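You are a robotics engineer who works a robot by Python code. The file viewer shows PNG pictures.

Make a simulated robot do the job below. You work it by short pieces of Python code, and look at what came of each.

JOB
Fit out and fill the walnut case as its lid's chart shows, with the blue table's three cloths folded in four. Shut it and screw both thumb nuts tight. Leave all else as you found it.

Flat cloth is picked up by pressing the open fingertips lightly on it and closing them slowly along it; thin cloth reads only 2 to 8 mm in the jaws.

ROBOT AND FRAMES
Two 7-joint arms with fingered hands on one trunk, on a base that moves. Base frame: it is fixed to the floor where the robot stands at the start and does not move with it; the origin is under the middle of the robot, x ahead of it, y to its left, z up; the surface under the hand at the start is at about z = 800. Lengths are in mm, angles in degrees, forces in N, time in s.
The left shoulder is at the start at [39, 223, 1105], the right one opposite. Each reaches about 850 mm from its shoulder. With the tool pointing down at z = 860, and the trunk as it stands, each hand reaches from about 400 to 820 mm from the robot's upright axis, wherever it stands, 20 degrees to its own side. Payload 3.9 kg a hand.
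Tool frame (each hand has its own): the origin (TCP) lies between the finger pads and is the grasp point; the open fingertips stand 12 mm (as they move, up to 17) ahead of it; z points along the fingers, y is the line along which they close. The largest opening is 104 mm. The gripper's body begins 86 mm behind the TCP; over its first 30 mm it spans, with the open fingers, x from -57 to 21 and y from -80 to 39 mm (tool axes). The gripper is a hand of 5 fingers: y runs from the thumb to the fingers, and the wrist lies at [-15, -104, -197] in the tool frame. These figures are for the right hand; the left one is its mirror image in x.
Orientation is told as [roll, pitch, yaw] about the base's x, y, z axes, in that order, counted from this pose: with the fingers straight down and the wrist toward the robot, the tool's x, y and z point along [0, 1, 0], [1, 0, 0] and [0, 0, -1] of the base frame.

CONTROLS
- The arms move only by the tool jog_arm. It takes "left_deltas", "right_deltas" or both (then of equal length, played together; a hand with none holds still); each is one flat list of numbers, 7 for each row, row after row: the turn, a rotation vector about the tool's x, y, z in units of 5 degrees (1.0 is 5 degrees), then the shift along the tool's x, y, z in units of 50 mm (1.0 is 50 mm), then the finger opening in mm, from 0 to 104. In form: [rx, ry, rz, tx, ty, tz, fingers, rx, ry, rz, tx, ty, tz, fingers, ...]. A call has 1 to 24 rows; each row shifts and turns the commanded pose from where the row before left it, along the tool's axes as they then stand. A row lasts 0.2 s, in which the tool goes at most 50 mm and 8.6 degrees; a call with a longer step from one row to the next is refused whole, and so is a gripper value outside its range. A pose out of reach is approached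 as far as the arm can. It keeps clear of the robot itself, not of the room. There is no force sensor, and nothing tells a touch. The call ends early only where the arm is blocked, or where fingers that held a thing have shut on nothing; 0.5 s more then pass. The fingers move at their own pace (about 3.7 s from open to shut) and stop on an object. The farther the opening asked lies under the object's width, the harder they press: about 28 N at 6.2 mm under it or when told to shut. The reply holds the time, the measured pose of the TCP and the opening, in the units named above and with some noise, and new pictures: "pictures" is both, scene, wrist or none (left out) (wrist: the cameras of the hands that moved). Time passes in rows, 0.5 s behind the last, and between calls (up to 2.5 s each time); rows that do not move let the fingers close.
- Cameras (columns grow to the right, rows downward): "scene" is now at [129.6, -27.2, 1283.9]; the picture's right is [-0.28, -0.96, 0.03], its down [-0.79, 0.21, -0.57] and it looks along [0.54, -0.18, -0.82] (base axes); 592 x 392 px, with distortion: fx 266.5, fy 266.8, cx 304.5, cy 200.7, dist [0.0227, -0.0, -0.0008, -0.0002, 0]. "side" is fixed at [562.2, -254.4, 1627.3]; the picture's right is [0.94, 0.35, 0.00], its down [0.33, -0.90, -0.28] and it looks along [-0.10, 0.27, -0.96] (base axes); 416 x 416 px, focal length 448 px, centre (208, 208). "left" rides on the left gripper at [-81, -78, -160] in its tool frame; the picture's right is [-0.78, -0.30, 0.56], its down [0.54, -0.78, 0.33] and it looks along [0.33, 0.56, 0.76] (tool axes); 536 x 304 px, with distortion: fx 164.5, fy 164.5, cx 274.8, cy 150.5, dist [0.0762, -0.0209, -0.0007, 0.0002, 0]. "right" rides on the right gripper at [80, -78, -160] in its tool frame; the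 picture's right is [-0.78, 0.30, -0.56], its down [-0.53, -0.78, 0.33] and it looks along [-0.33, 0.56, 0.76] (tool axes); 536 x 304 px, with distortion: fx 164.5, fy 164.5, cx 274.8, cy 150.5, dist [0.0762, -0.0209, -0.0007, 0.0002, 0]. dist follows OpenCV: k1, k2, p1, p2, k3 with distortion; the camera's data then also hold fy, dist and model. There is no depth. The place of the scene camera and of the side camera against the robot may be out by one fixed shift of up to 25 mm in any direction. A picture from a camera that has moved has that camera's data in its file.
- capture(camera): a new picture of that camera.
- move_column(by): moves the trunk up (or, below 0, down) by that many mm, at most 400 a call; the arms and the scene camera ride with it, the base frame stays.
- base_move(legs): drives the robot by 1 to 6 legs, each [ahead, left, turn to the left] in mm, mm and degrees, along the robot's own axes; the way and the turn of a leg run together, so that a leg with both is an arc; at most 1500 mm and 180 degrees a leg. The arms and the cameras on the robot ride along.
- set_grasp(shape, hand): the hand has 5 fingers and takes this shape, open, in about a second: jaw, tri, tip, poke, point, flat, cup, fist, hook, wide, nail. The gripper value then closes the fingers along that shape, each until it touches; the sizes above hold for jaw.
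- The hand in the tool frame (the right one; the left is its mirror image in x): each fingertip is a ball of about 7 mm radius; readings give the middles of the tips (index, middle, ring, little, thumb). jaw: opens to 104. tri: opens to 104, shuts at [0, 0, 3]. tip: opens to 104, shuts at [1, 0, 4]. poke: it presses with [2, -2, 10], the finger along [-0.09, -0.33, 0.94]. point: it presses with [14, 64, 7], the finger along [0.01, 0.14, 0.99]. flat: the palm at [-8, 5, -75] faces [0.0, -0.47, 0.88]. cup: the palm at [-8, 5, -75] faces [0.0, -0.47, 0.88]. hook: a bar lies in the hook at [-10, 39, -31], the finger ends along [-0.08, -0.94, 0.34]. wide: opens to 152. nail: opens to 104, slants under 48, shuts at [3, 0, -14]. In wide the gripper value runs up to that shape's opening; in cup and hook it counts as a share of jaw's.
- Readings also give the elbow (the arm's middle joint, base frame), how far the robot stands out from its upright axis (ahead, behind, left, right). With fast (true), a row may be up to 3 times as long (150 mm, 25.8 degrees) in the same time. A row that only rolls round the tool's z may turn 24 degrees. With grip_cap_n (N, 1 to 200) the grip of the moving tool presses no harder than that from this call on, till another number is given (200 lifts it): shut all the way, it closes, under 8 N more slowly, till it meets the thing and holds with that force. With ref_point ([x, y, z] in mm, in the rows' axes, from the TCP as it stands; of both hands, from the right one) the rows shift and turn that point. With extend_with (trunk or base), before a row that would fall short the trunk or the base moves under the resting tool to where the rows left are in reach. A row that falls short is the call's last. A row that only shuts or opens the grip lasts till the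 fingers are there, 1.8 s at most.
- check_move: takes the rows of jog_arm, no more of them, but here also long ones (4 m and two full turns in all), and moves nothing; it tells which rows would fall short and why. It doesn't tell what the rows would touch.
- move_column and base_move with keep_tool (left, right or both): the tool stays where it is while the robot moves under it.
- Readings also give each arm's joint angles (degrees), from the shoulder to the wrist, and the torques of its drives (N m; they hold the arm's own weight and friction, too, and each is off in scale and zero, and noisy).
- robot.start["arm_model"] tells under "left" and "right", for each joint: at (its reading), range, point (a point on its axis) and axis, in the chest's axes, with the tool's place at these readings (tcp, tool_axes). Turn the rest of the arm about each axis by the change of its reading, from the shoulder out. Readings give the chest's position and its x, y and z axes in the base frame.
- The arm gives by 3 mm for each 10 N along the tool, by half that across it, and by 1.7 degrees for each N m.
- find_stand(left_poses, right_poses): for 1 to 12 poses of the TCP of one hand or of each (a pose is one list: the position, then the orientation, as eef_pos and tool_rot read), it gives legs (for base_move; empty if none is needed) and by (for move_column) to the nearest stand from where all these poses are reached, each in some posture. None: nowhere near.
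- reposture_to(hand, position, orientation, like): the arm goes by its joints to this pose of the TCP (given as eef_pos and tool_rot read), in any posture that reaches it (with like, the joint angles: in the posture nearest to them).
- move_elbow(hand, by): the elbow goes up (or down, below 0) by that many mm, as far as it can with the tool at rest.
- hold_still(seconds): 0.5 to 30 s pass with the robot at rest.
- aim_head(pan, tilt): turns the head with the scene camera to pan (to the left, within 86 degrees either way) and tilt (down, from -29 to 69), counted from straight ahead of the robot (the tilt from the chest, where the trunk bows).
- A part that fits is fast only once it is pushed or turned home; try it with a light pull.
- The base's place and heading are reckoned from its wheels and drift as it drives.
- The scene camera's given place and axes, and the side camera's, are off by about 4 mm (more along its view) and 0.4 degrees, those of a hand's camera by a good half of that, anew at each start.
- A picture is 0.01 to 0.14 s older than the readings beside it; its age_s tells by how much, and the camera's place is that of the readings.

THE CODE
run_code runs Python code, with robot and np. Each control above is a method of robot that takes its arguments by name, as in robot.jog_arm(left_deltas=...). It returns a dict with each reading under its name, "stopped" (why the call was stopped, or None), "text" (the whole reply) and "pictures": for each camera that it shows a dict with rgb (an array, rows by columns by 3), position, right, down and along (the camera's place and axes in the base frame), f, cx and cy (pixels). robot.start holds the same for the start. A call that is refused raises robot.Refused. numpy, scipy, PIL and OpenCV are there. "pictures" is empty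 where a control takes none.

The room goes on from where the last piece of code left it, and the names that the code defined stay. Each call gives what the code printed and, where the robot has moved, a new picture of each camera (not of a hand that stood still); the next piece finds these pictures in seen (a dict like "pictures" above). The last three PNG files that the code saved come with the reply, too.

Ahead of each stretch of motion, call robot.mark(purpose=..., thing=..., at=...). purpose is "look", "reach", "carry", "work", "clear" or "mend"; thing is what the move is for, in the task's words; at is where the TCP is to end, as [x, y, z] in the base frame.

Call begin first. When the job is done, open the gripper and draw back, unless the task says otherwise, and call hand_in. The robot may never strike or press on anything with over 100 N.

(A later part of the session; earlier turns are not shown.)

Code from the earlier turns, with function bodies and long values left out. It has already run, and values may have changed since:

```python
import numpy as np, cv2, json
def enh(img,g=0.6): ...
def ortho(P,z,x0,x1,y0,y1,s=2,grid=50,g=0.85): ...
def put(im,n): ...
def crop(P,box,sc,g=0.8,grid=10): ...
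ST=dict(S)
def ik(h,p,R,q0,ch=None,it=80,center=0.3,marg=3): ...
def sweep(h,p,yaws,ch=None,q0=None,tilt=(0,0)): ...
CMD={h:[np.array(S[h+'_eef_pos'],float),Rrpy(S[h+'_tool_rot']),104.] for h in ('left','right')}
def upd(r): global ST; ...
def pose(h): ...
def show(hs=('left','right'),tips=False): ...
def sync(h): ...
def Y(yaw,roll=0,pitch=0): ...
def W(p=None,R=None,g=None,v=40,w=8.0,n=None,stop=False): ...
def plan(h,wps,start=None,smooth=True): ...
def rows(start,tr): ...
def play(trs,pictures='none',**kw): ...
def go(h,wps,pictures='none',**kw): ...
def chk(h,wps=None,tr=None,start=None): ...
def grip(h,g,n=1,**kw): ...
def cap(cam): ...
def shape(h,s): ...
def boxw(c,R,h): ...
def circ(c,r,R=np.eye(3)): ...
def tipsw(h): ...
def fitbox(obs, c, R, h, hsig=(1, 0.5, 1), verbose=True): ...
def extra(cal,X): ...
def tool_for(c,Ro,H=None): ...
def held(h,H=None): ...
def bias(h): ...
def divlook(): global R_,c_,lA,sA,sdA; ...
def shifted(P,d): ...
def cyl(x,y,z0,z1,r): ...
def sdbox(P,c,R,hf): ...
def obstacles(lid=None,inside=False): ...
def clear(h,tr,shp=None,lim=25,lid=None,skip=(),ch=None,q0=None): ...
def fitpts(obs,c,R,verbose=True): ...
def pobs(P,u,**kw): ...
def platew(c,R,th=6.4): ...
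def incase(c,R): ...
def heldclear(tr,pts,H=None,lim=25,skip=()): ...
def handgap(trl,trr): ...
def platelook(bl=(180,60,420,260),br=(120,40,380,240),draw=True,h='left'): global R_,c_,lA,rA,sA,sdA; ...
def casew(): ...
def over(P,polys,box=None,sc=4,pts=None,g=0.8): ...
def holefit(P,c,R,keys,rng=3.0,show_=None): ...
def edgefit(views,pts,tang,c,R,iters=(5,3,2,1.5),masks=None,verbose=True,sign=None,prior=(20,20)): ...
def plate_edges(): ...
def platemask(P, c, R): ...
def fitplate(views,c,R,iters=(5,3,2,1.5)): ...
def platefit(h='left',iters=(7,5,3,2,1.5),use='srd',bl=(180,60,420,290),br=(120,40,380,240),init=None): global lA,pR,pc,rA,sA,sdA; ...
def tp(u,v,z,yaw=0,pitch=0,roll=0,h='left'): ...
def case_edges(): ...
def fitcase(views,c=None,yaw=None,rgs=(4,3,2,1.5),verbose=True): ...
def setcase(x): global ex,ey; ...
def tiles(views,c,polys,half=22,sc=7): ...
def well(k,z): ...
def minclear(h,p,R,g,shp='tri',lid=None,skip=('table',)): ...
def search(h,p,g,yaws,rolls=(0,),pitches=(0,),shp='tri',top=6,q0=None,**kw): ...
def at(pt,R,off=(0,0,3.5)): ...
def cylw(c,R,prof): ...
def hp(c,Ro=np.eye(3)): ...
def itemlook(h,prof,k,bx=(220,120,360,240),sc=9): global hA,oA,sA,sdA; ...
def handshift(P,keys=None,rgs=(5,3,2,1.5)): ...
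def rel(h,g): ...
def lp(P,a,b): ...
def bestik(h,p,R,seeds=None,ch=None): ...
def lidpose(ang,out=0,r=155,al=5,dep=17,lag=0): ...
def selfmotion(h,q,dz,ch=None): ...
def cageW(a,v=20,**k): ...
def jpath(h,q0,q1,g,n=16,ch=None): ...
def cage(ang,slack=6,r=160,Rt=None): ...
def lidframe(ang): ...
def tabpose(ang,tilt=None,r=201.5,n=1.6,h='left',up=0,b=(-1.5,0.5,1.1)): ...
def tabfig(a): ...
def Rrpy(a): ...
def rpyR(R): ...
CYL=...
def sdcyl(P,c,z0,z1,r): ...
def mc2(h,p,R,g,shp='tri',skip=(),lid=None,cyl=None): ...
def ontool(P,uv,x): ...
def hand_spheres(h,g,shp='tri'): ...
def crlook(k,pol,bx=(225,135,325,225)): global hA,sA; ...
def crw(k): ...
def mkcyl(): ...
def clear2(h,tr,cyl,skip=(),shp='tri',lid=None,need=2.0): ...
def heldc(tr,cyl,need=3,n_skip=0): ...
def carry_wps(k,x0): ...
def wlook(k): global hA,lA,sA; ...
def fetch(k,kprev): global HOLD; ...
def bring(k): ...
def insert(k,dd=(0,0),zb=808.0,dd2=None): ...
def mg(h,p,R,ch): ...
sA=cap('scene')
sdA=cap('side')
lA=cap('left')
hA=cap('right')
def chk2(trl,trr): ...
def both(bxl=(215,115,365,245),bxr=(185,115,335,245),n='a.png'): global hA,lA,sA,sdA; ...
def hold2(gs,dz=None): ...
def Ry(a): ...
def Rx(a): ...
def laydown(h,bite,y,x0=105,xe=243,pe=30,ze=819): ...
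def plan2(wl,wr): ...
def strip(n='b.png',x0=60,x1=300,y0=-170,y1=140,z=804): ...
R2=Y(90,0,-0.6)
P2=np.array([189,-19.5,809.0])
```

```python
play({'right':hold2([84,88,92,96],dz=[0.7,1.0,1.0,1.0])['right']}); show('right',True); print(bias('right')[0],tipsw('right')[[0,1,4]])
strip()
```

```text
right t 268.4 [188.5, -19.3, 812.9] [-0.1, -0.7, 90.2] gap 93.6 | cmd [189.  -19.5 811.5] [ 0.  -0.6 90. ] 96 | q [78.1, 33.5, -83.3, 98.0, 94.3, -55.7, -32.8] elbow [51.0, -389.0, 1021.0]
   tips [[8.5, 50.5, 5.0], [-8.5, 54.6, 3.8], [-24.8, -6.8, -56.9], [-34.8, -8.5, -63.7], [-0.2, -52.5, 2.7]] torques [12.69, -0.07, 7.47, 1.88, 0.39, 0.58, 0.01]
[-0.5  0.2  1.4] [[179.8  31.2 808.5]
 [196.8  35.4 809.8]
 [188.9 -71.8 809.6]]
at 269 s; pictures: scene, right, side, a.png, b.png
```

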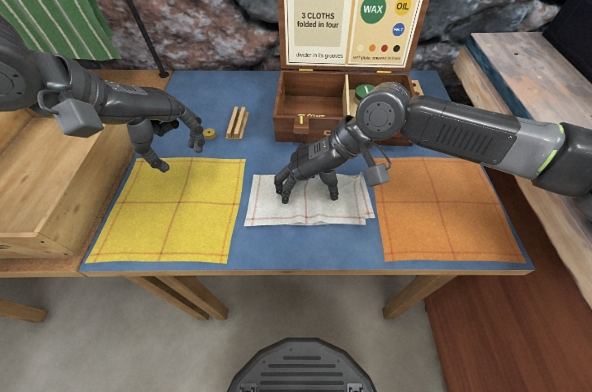

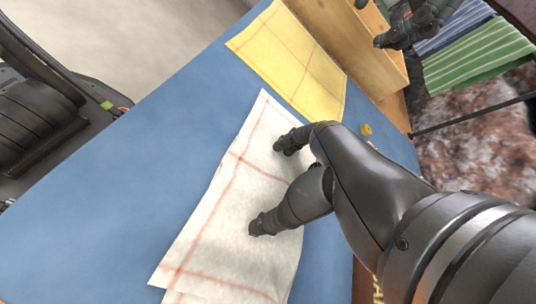

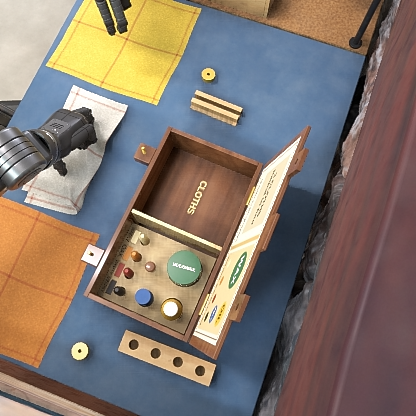

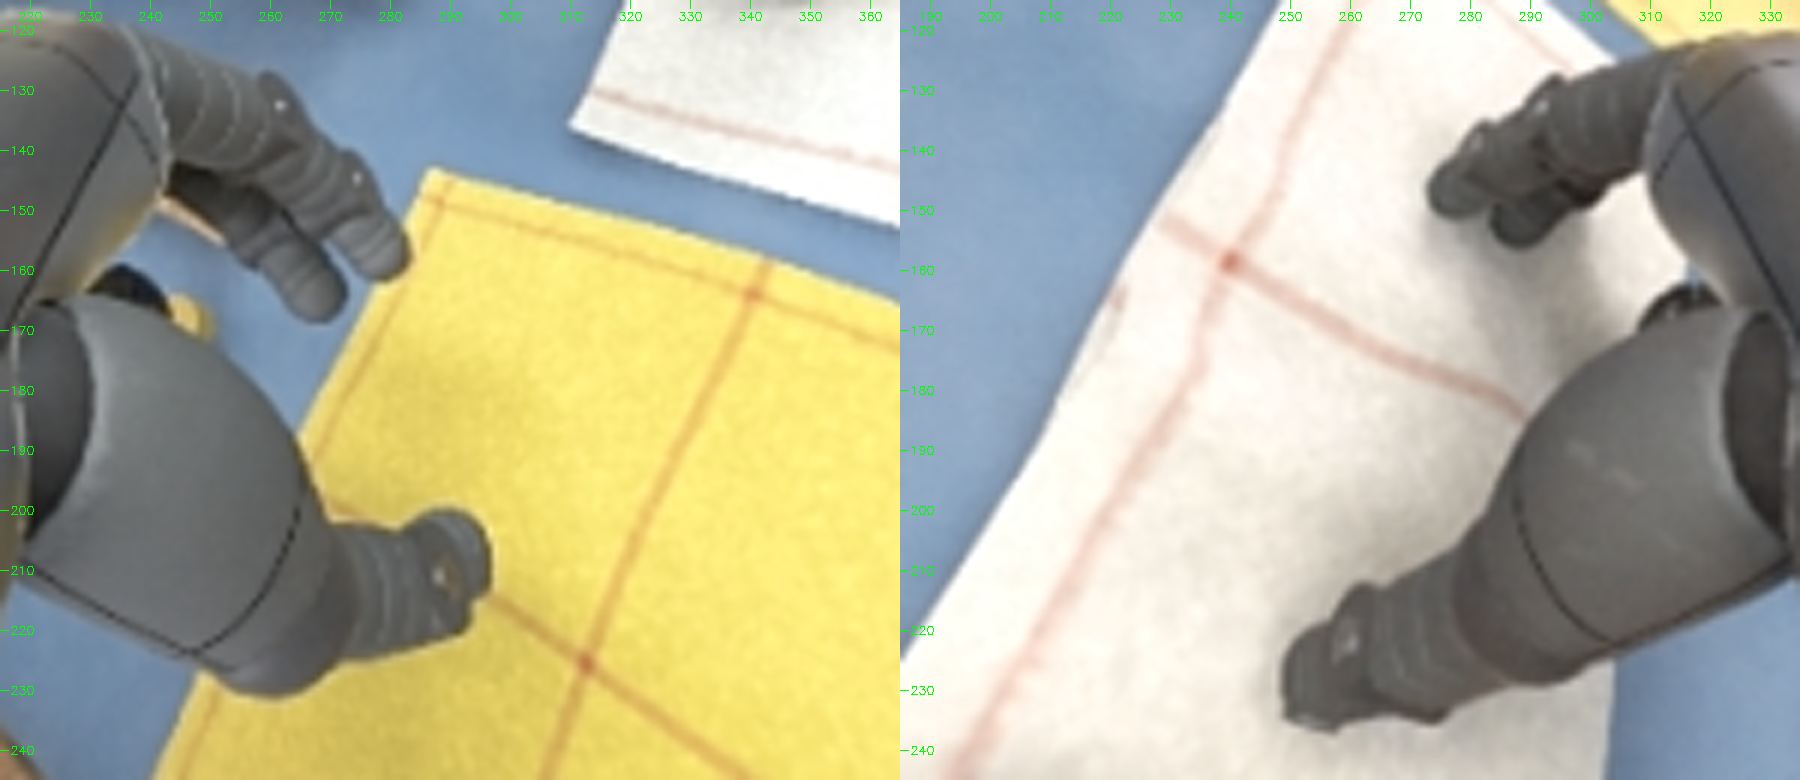

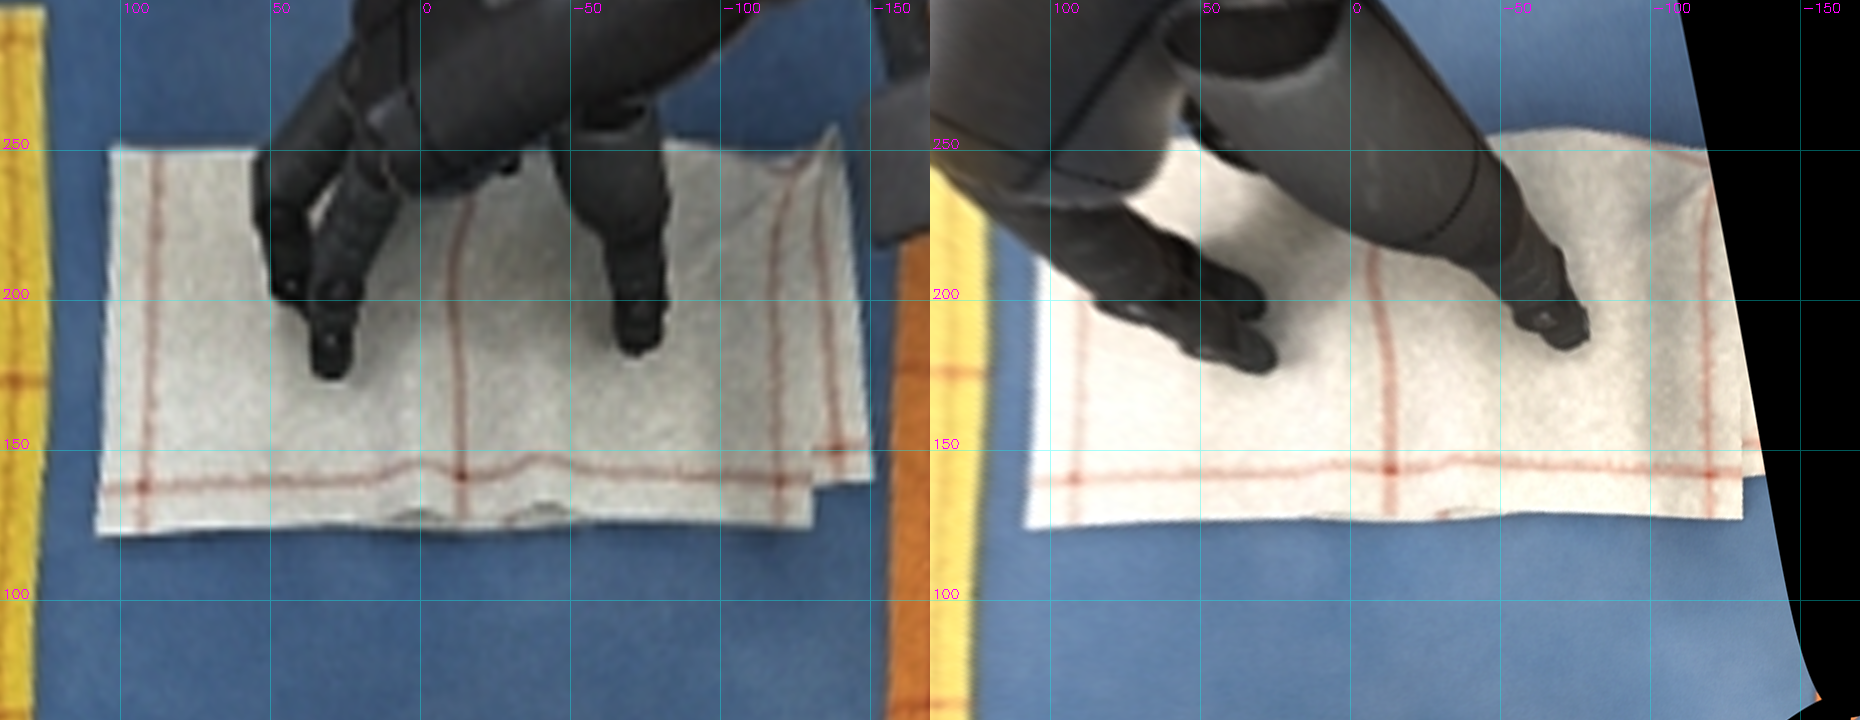

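```python
R2=Y(90,0,-1.2); P3=np.array([246,-20,810.3])
robot.mark(purpose='work',thing='grey cloth (start the ridge at its fold)',at=[float(x) for x in P3])
pz=CMD['right'][0].copy()
tr=plan('right',[W(pz+[0,0,14],v=10),W(P3+[-4,0,17],R2,52,n=7),W(P3+[0,0,6],v=8),W(P3,v=3.5)]); clear2('right',tr,{}); play({'right':tr}); show('right',True); print(bias('right')[0],tipsw('right')[[0,1,4]])
h0=cap('right')
play({'right':hold2([47.5,43,38.5,34,29.5,25,20.5,16])['right']}); show('right',True); print(bias('right')[0],tipsw('right')[[0,1,4]])
strip(); put(np.hstack([crop(h0,(160,60,360,304),4,1.1),crop(hA,(160,60,360,304),4,1.1)]),'a.png'); put(np.hstack([crop(sA,(235,150,385,250),6,1.2),crop(lA,(300,0,460,160),4,1.2)[:600]]),'c.png')
```

```text
{}
right t 272.0 [245.4, -20.0, 813.1] [0.1, -1.0, 90.2] gap 40.1 | cmd [246.  -20.  810.3] [ 0.  -1.2 90. ] 52.0 | q [78.8, 28.0, -81.1, 83.0, 100.2, -59.2, -43.6] elbow [65.9, -361.0, 1021.0]
   tips [[8.4, 25.9, 3.8], [-9.3, 25.1, 3.4], [-26.2, -5.6, -60.3], [-36.0, -6.7, -67.0], [-0.1, -27.6, 3.4]] torques [12.92, -0.56, 5.95, 1.26, 0.31, 0.51, -0.07]
[-0.6  0.   2.8] [[236.9   5.9 809.8]
 [254.6   5.2 810.1]
 [245.6 -47.5 809.2]]
right t 275.1 [245.6, -18.6, 811.2] [0.1, -1.3, 90.2] gap 14.1 | cmd [246.  -20.  810.3] [ 0.  -1.2 90. ] 16 | q [78.5, 28.0, -81.1, 82.9, 100.4, -58.9, -44.0] elbow [65.0, -361.0, 1019.0]
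   tips [[7.6, 12.0, 1.7], [-8.8, 10.5, 1.8], [-23.5, -6.8, -61.6], [-35.8, -8.0, -67.7], [0.5, -3.7, 0.2]] torques [13.59, 2.36, 7.25, 1.6, 0.25, -0.01, -0.07]
[-0.4  1.4  0.9] [[238.   -6.6 809.8]
 [254.4  -8.  809.6]
 [245.1 -22.3 810.9]]
at 276 s; pictures: scene, right, side, b.png, a.png, c.png
```

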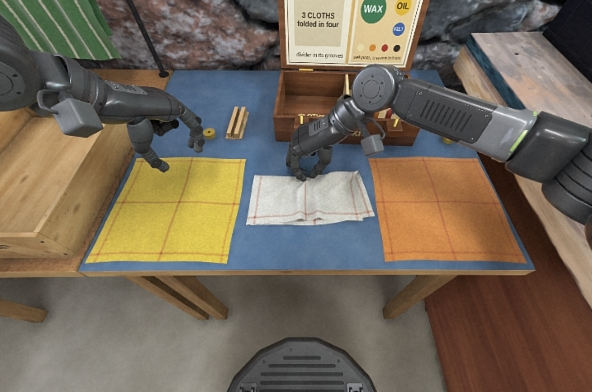

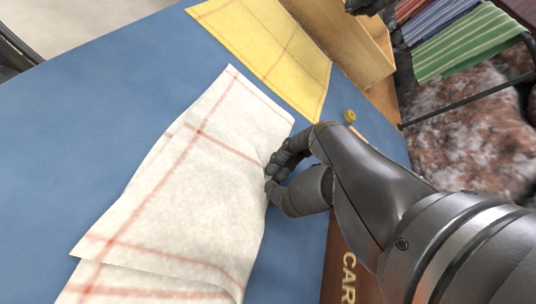

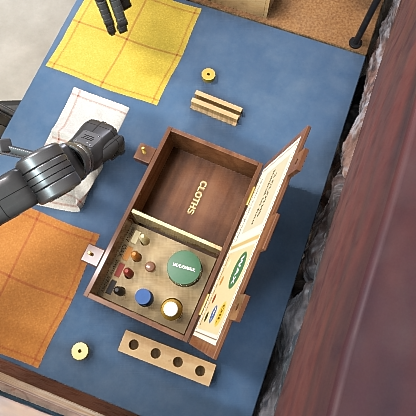

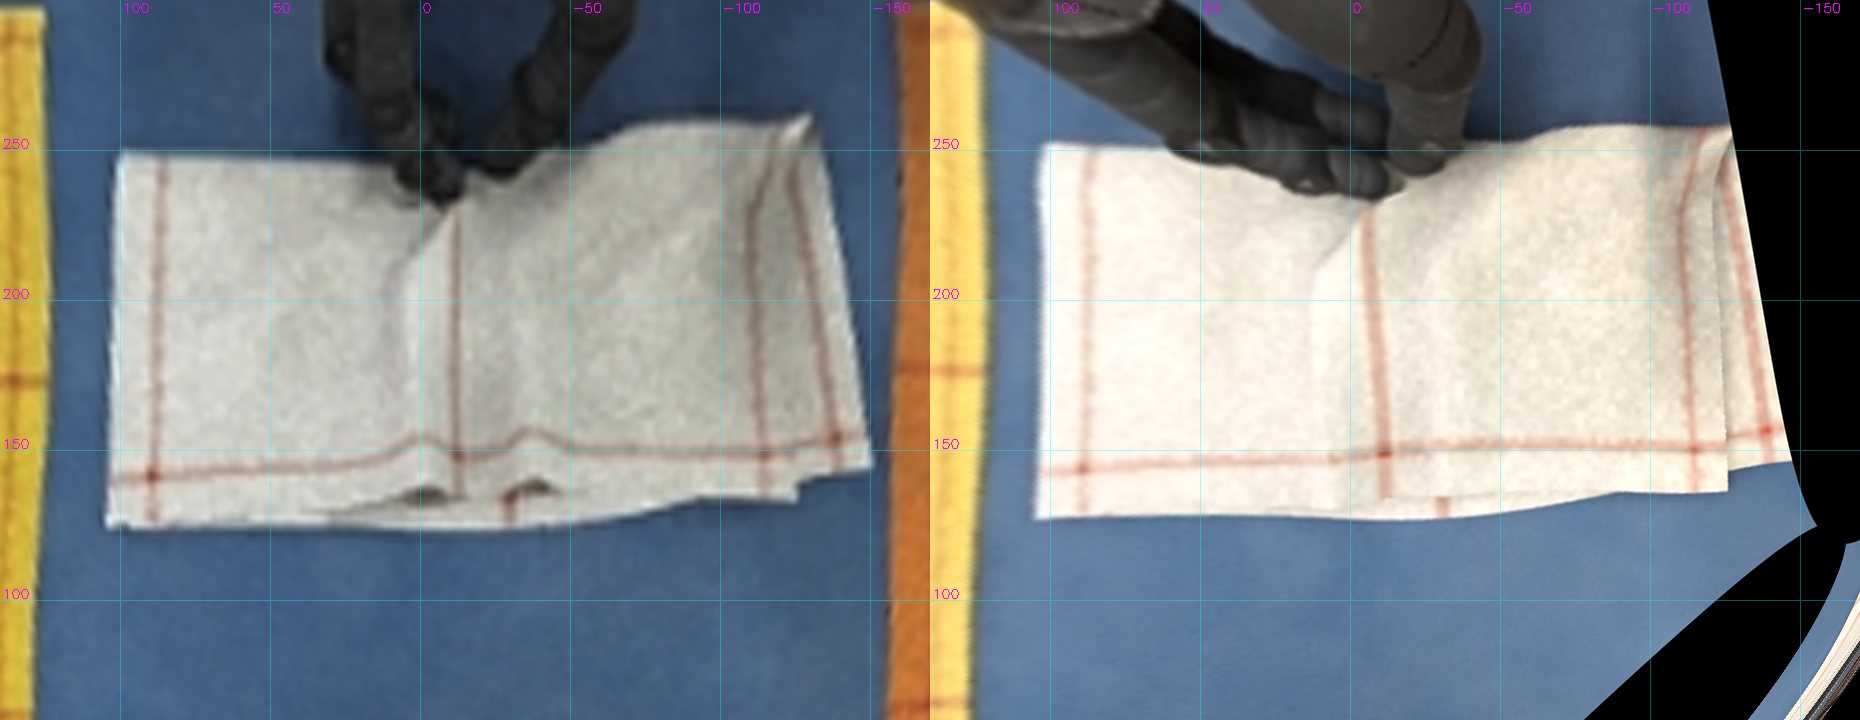

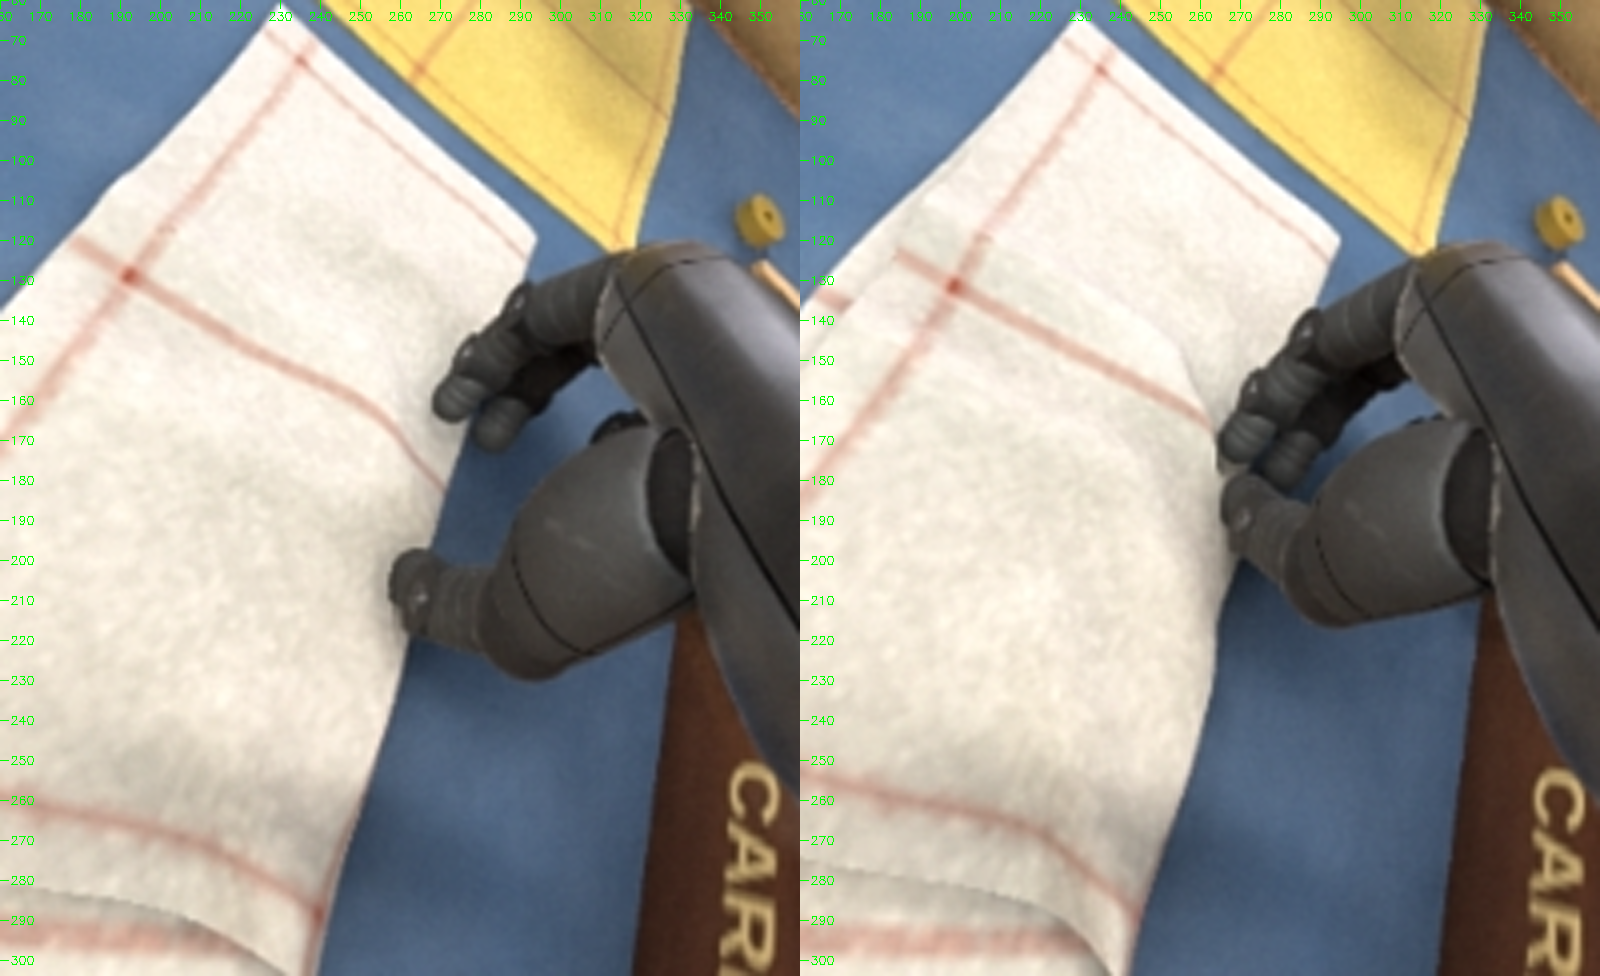

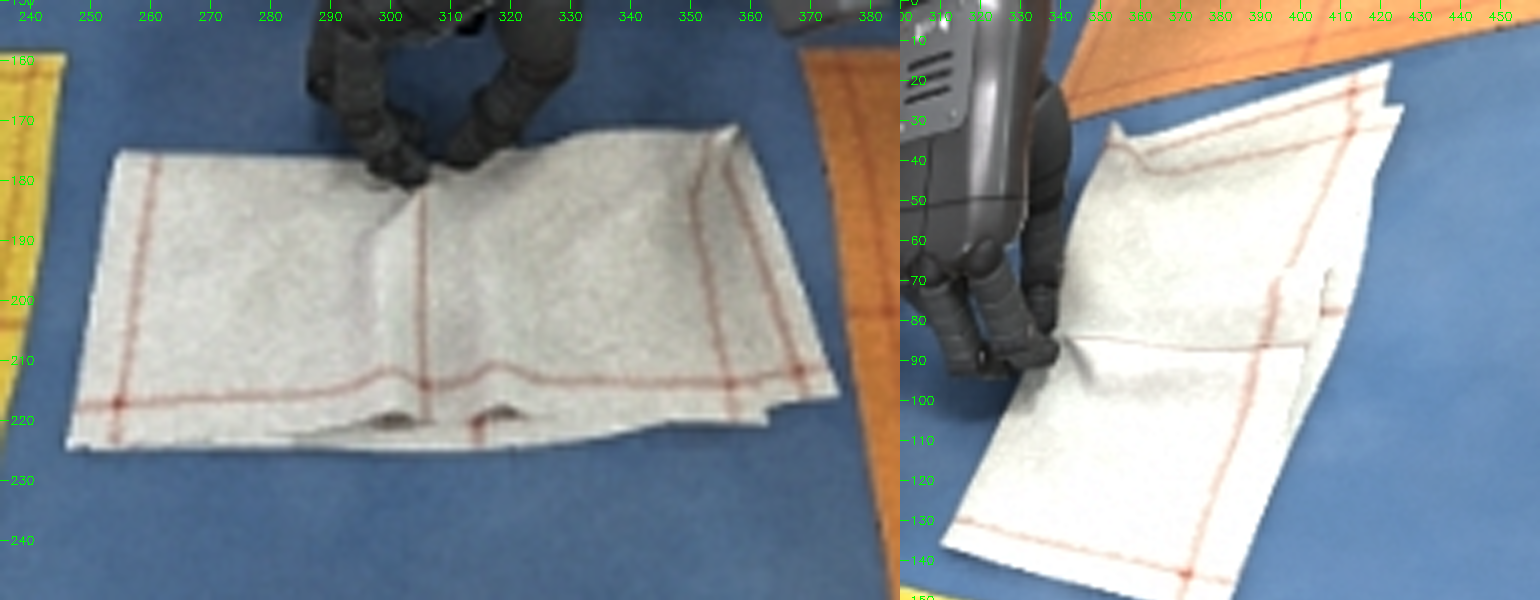

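```python
grip('right',0,1,grip_cap_n=14); show('right',True)
pz=CMD['right'][0].copy()
go('right',[W(pz+[0,0,22],v=6)]); show('right',True)
strip(); put(crop(hA,(160,60,360,304),4,1.1),'a.png'); put(np.hstack([crop(sA,(235,150,385,250),6,1.2),crop(lA,(300,0,460,160),4,1.2)[:600]]),'c.png')
```

```text
right t 276.5 [245.7, -18.6, 811.5] [0.1, -1.3, 90.2] gap 7.5 | cmd [246.  -20.  810.3] [ 0.  -1.2 90. ] 0 | q [78.5, 28.0, -81.0, 82.9, 100.4, -58.9, -44.0] elbow [65.0, -361.0, 1019.0]
   tips [[7.9, 8.2, 2.8], [-9.6, 5.6, 1.3], [-24.8, -5.2, -63.9], [-37.0, -5.5, -68.9], [0.6, -0.1, -0.7]] torques [13.37, 2.26, 7.11, 1.49, 0.22, 0.02, -0.08]
STOPPED: stopped in row 6 (right hand): the held thing left the tool; the commanded pose is now the measured one
t: 278.2
left_eef_pos: [189.7, 201.0, 930.0]
left_tool_rot: [-0.1, -0.2, -39.9]
left_finger_gap: 45.4
left_shape: tri
left_fingertips: [[-8.9, 29.2, 4.0], [9.6, 29.7, 3.8], [25.4, -7.5, -55.1], [36.9, -7.9, -62.1], [0.0, -30.4, 3.1]]
left_joint angles: [75.0, 64.3, -60.6, 121.9, 77.9, -67.6, 16.2]
left_joint torques: [10.76, 3.07, 6.48, 0.6, -0.18, 0.79, -0.01]
left_elbow: [-67.0, 510.0, 1058.0]
right_eef_pos: [245.1, -20.1, 832.4]
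right_tool_rot: [0.1, -1.2, 90.2]
right_finger_gap: 0.0
right_shape: tri
right_fingertips: [[8.8, 4.7, 3.2], [-9.3, 4.9, 2.8], [-25.0, -6.6, -56.4], [-36.5, -7.9, -
right t 278.2 [245.1, -20.1, 832.4] [0.1, -1.2, 90.2] gap 0.0 | cmd [245.1 -20.1 832.4] [ 0.1 -1.2 90.2] 0.0 | q [80.3, 28.5, -80.1, 84.2, 100.8, -60.8, -42.2] elbow [67.0, -364.0, 1028.9]
   tips [[8.8, 4.7, 3.2], [-9.3, 4.9, 2.8], [-25.0, -6.6, -56.4], [-36.5, -7.9, -63.3], [0.0, -3.3, 1.9]] torques [15.36, 1.0, 9.17, 2.03, 0.63, 0.53, -0.03]
at 278 s; pictures: scene, right, side, b.png, a.png, c.png
```

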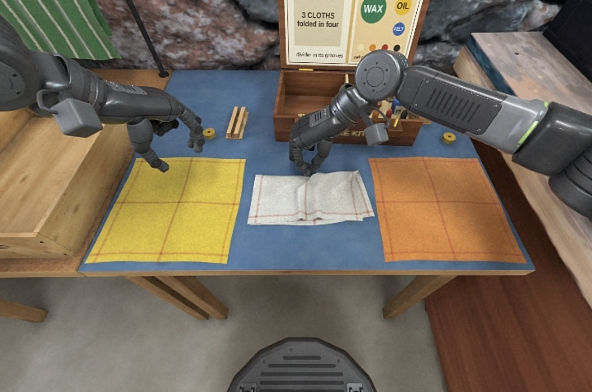

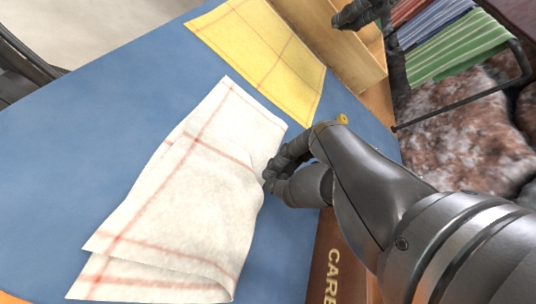

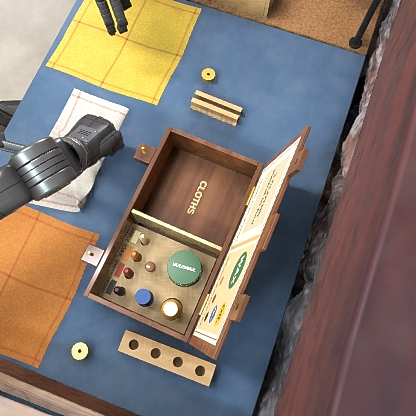

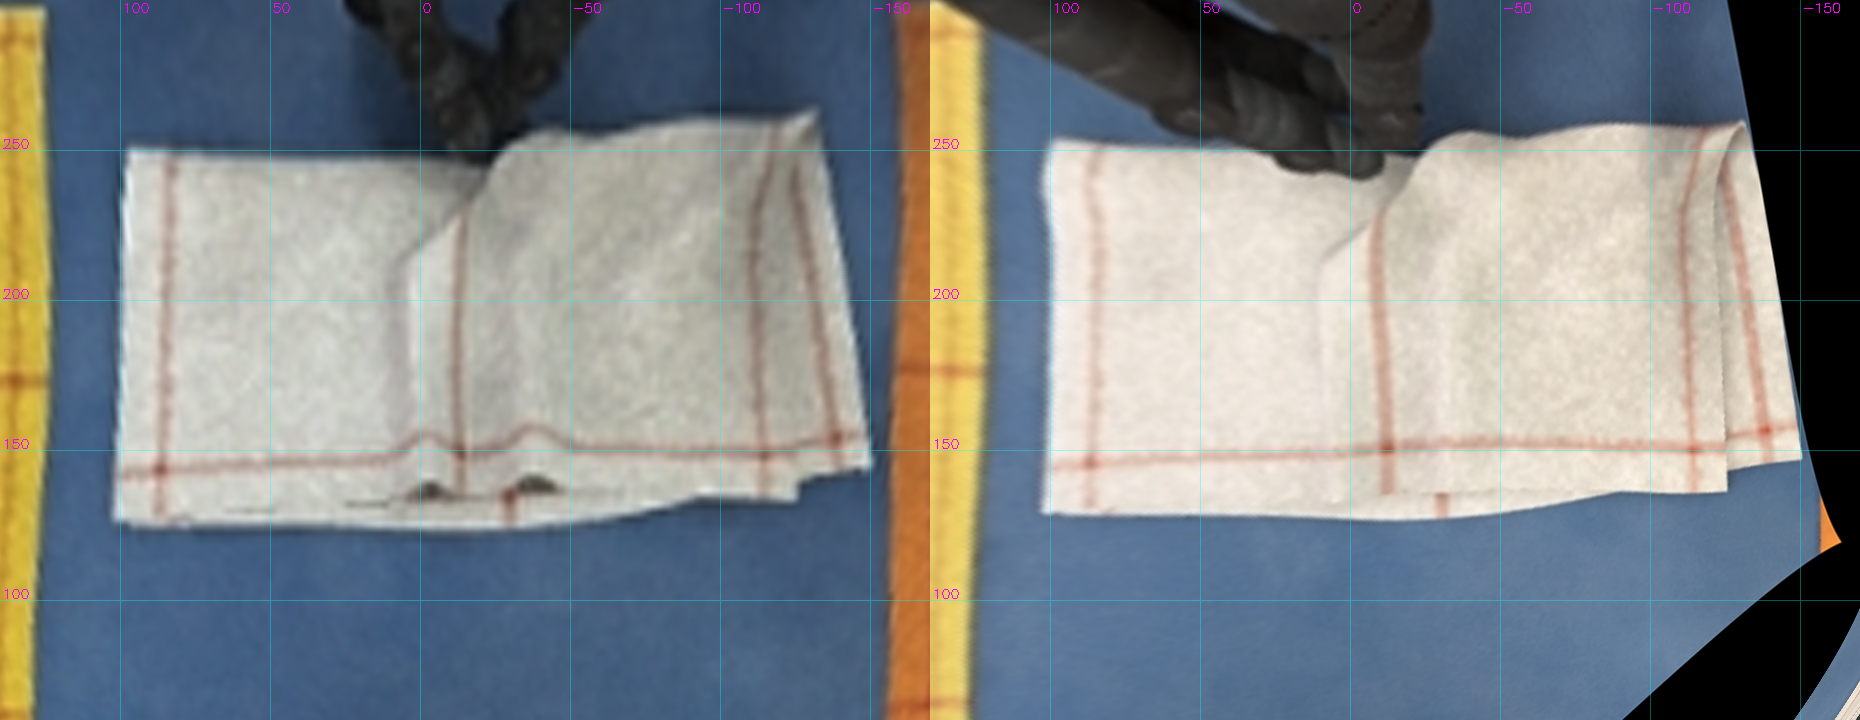

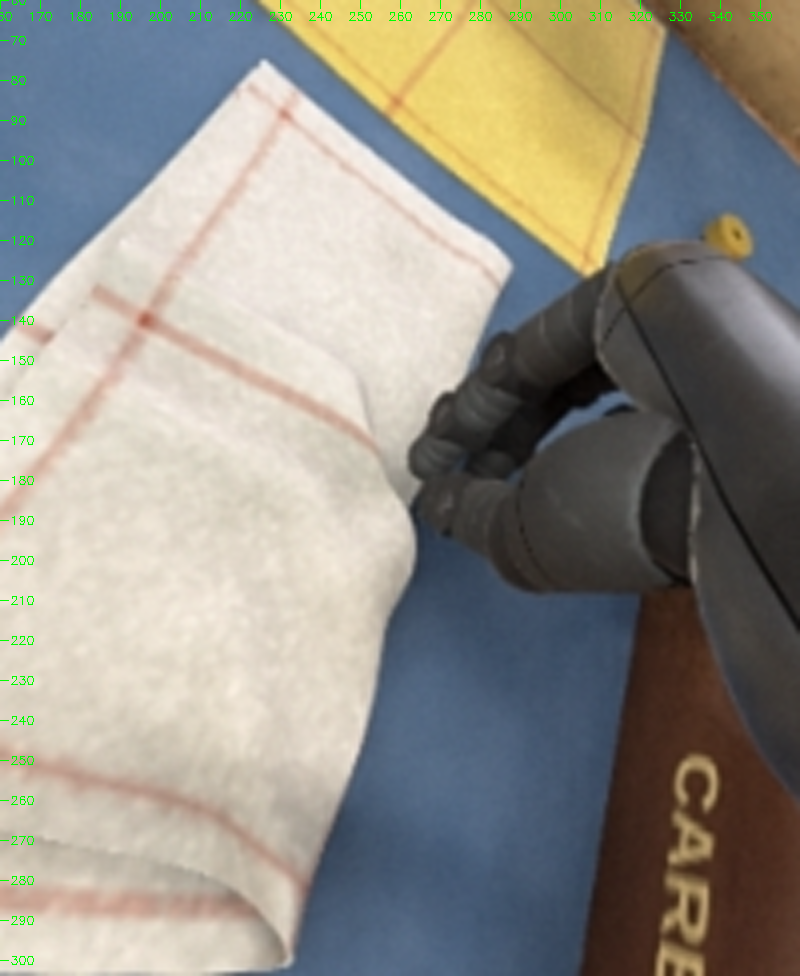

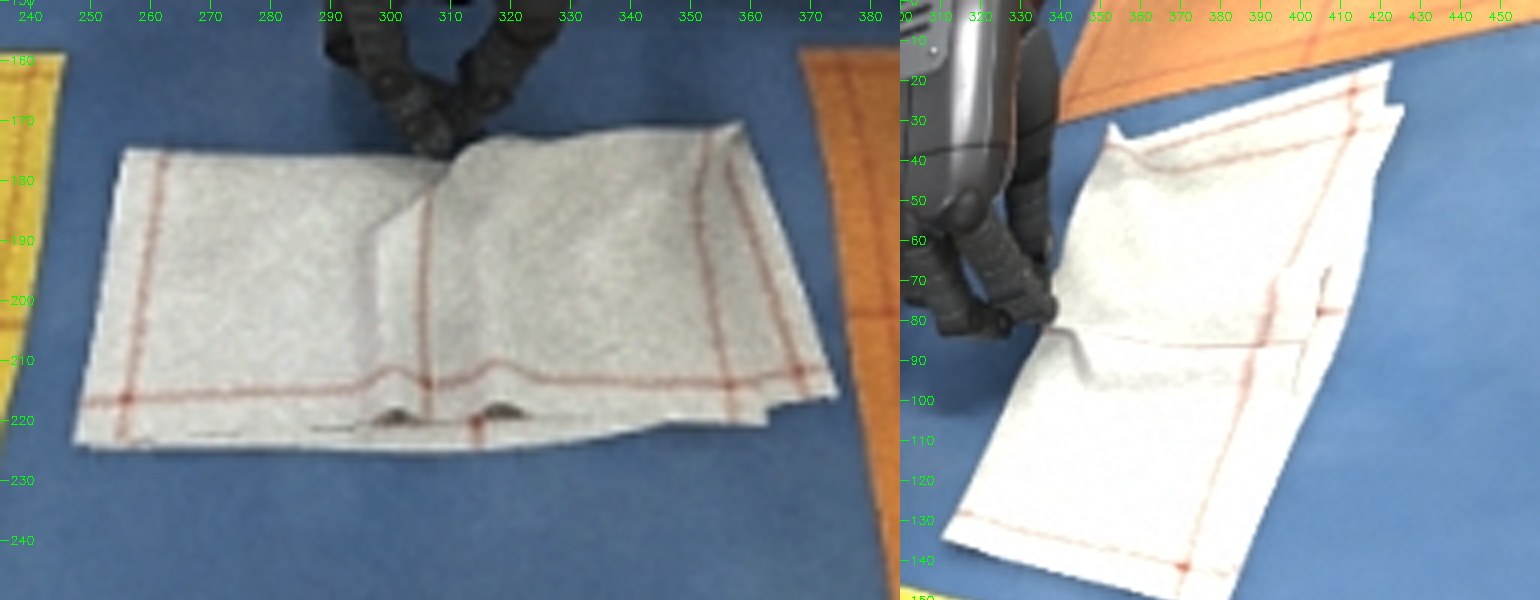

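```python
def hgap(a,b):
    C1,r1,n1=hand_spheres('left',a[2],ST['left_shape']); C2,r2,n2=hand_spheres('right',b[2],ST['right_shape'])
    D=np.linalg.norm((a[0]+C1@a[1].T)[:,None]-(b[0]+C2@b[1].T)[None],axis=2)-r1[:,None]-r2[None]; j=np.unravel_index(D.argmin(),D.shape)
    return round(float(D.min())),n1[j[0]],n2[j[1]]
res=[]
for ya in (-10,-25,-40):
  for pa_ in (20,30,40):
    A=(np.array([240,-22,862.]),Ry(pa_)@Y(ya),4)
    ca=mc2('left',A[0],A[1],26,cyl={})[0]; ma=mg('left',A[0],A[1],None)
    for rb in (0,10,20):
      for pb_ in (0,-10):
        B=(np.array([180,-22,815.]),Ry(-rb)@Y(90,0,pb_),44)
        res.append((hgap(A,B),ya,pa_,rb,pb_,ca,ma,mg('right',B[0],B[1],None)))
for r_ in sorted(res,key=lambda r_:-r_[0][0]+0.5*r_[3]+0.3*r_[2])[:14]: print(r_)
```

```text
((9, 'thumb', 'curled'), -40, 20, 20, 0, (12.3, 'studL', 'curled'), 44, 29)
((7, 'thumb', 'curled'), -10, 20, 20, 0, (22.1, 'studL', 'finger'), 33, 29)
((7, 'thumb', 'curled'), -25, 20, 20, 0, (19.5, 'studL', 'curled'), 42, 29)
((7, 'thumb', 'curled'), -40, 20, 20, -10, (12.3, 'studL', 'curled'), 44, 30)
((10, 'thumb', 'curled'), -40, 30, 20, 0, (2.0, 'studL', 'curled'), 40, 29)
((6, 'thumb', 'curled'), -10, 20, 20, -10, (22.1, 'studL', 'finger'), 33, 30)
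((9, 'thumb', 'curled'), -10, 30, 20, 0, (13.5, 'studL', 'finger'), 33, 29)
((6, 'thumb', 'curled'), -25, 20, 20, -10, (19.5, 'studL', 'curled'), 42, 30)
((9, 'thumb', 'curled'), -25, 30, 20, 0, (7.1, 'studL', 'curled'), 38, 29)
((1, 'thumb', 'curled'), -40, 20, 10, 0, (12.3, 'studL', 'curled'), 44, 36)
((8, 'thumb', 'curled'), -10, 30, 20, -10, (13.5, 'studL', 'finger'), 33, 30)
((8, 'thumb', 'curled'), -25, 30, 20, -10, (7.1, 'studL', 'curled'), 38, 30)
((0, 'thumb', 'curled'), -40, 20, 10, -10, (12.3, 'studL', 'curled'), 44, 36)
((8, 'thumb', 'curled'), -40, 30, 20, -10, (2.0, 'studL', 'curled'), 40, 30)
at 278 s; pictures: none, as the robot has not moved
```

```python
import inspect
both(); strip()
show('left',True); show('right',True)
```

```text
left t 278.2 [189.7, 201.0, 930.0] [-0.1, -0.2, -39.9] gap 45.4 | cmd [190. 200. 930.] [  0.   0. -40.] 46.0 | q [75.0, 64.3, -60.6, 121.9, 77.9, -67.6, 16.2] elbow [-67.0, 510.0, 1058.0]
   tips [[-8.9, 29.2, 4.0], [9.6, 29.7, 3.8], [25.4, -7.5, -55.1], [36.9, -7.9, -62.1], [0.0, -30.4, 3.1]] torques [10.76, 3.07, 6.48, 0.6, -0.18, 0.79, -0.01]
right t 278.2 [245.1, -20.1, 832.4] [0.1, -1.2, 90.2] gap 0.0 | cmd [245.1 -20.1 832.4] [ 0.1 -1.2 90.2] 0.0 | q [80.3, 28.5, -80.1, 84.2, 100.8, -60.8, -42.2] elbow [67.0, -364.0, 1028.9]
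   tips [[8.8, 4.7, 3.2], [-9.3, 4.9, 2.8], [-25.0, -6.6, -56.4], [-36.5, -7.9, -63.3], [0.0, -3.3, 1.9]] torques [15.36, 1.0, 9.17, 2.03, 0.63, 0.53, -0.03]
at 278 s; pictures: a.png, b.png
```

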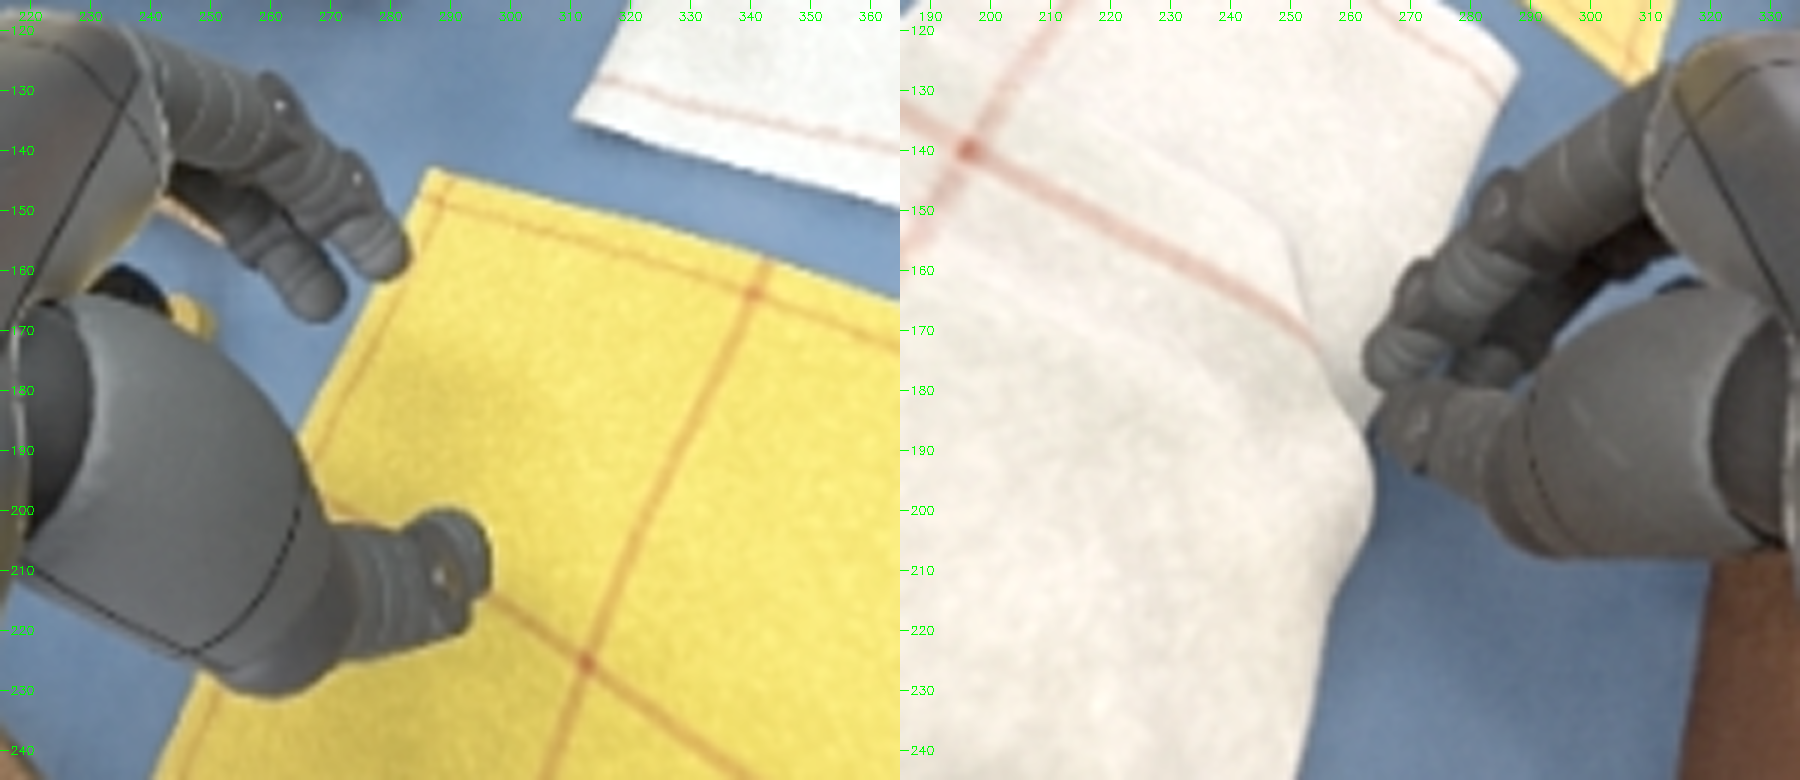

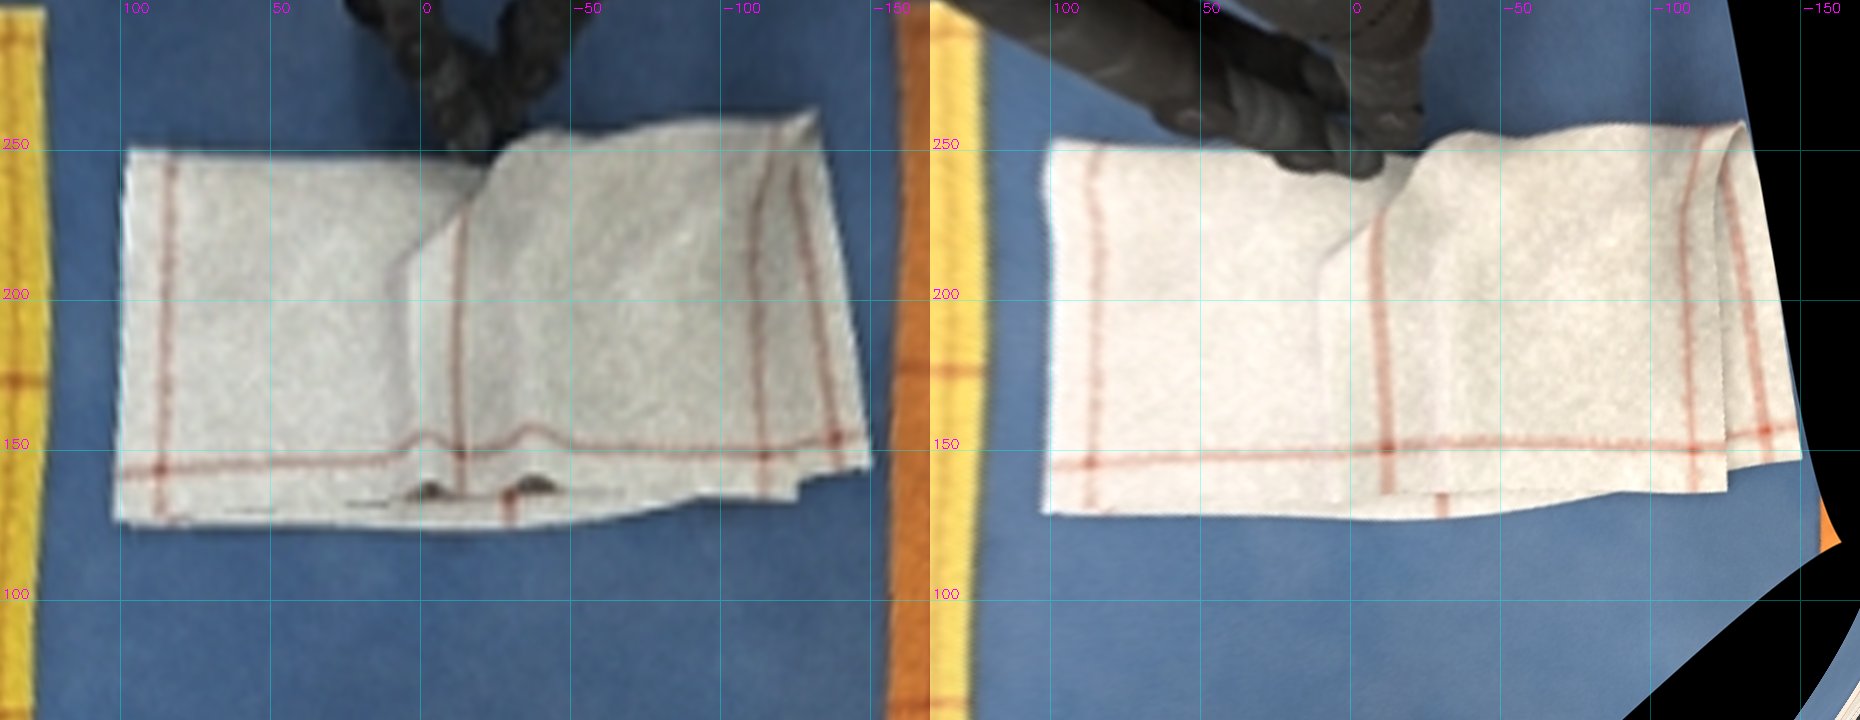

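```python
put(cv2.resize(enh(sA['rgb'],0.9),None,fx=2.6,fy=2.6,interpolation=cv2.INTER_CUBIC),'a.png')
put(cv2.resize(enh(sdA['rgb'],0.9),None,fx=2.6,fy=2.6,interpolation=cv2.INTER_CUBIC),'b.png')
print(CYL)
print({k:v for k,v in ST.items() if 'joint' not in k and k not in('text','pictures')})
```

```text
{'knob': (array([ 425.5, -188.4,    0. ]), 832, 861, 7.5), 'wax': (array([ 481.2, -168.9,    0. ]), 806, 857, 28.5), 'oil': (array([ 484.3, -239.4,    0. ]), 806, 850, 17.3), 'oilcap': (array([ 484.3, -239.4,    0. ]), 850, 868.5, 11.3), 'felt': (array([ 434.8, -238.7,    0. ]), 806, 866.5, 13), 'w_orange': (array([ 393.7, -178.3,    0. ]), 806, 865, 7), 'w_black': (array([ 390.2, -242.5,    0. ]), 806, 865, 7), 'w_cream': (array([ 395.5, -146. ,    0. ]), 806, 865, 7), 'w_red': (array([ 392. , -210.4,    0. ]), 806, 865, 7)}
{'stopped': 'stopped in row 6 (right hand): the held thing left the tool; the commanded pose is now the measured one', 't': 278.2, 'left_eef_pos': [189.7, 201.0, 930.0], 'left_tool_rot': [-0.1, -0.2, -39.9], 'left_finger_gap': 45.4, 'left_shape': 'tri', 'left_fingertips': [[-8.9, 29.2, 4.0], [9.6, 29.7, 3.8], [25.4, -7.5, -55.1], [36.9, -7.9, -62.1], [0.0, -30.4, 3.1]], 'left_elbow': [-67.0, 510.0, 1058.0], 'right_eef_pos': [245.1, -20.1, 832.4], 'right_tool_rot': [0.1, -1.2, 90.2], 'right_finger_gap': 0.0, 'right_shape': 'tri', 'right_fingertips': [[8.8, 4.7, 3.2], [-9.3, 4.9, 2.8], [-25.0, -6.6, -56.4], [-36.5, -7.9, -63.3], [0.0, -3.3, 1.9]], 'right_elbow': [67.0, -364.0, 1028.9], 'trunk travel left (down, up)': [-224.0, 167.0], 'robot x, y, heading': [-257.2, -3.1, -0.3], 'stands out': [570.0, 400.0, 590.0, 430.0], 'chest position': [-257.5, 0.3, 1108.4], 'chest axes': [[0.9947, -0.0028, -0.1027], [0.0028, 1.0, -0.0009], [0.1027, 0.0006, 0.9947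]], 'head pan, tilt': [-0.1, 50.1], 'arm_model': {'left': {'at': [81.03, 34.6, -64.78, 114.92, 49.23, -98.44, 67.52], 'range': [[-66.0, 170.0], [-23.0, 147.0], [-147.0, 147.0], [2.0, 144.0], [-164.0, 164.0], [-115.0, 115.0], [-172.0, 172.0]], 'point': [[38.8, 154.3, 0.4], [38.8, 223.9, 0.4], [118.7, 279.6, -12.2], [316.7, 394.9, -34.7], [353.4, 310.5, 1.1], [389.9, 122.4, 75.9], [427.3, 122.5, 35.6]], 'axis': [[-0.0001, -1.0, 0.0007], [0.155, 0.0007, 0.9879], [-0.8132, -0.5677, 0.128], [0.0988, -0.3514, -0.931], [-0.1774, 0.9144, -0.3639], [-0.6771, -0.3817, -0.6292], [-0.6805, -0.0008, 0.7328]], 'slides': [False, False, False, False, False, False, False], 'tcp': [514.0, 107.6, -109.6], 'tool_axes': [[-0.0001, 1.0, 0.001], [0.9947, 0.0, 0.1025], [0.1025, 0.001, -0.9947]]}, 'right': {'at': [-11.73, 122.78, 23.82, 135.01, 78.0, -52.46, 70.89], 'range': [[-66.0, 170.0], [-23.0, 147.0], [-147.0, 147.0], [2.0, 144.0], [-164.0, 164.0], [-115.0, 115.0], [-172.0, 172.0]], 'point': [[38.8, -152.7, 0.6], [38.8, -222.2, 0.7], [49.5, -304.8, 52.9], [93.9, -493.2, 177.6], [167.6, -429.5, 160.9], [291.9, -275.5, 105.1], [329.3, -275.5, 64.7]], 'axis': [[-0.0001, -1.0, 0.0007], [-0.9793, 0.0002, 0.2023], [0.1095, -0.8403, 0.5309], [-0.2399, 0.496, 0.8346], [0.6045, 0.749, -0.2714], [0.6931, -0.3267, 0.6425], [0.6796, -0.0008, -0.7336]], 'slides': [False, False, False, False, False, False, False], 'tcp': [415.8, -260.7, -80.6], 'tool_axes': [[-0.0001, 1.0, -0.0011], [0.9949, 0.0002, 0.1013], [0.1013, -0.0011, -0.9949]]}}, 'stopped in row 5 (right hand)': 'the held thing left the tool; the commanded pose is now the measured one', 'stopped in row 6 (right hand)': 'the held thing left the tool; the commanded pose is now the measured one'}
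at 278 s; pictures: a.png, b.png
```

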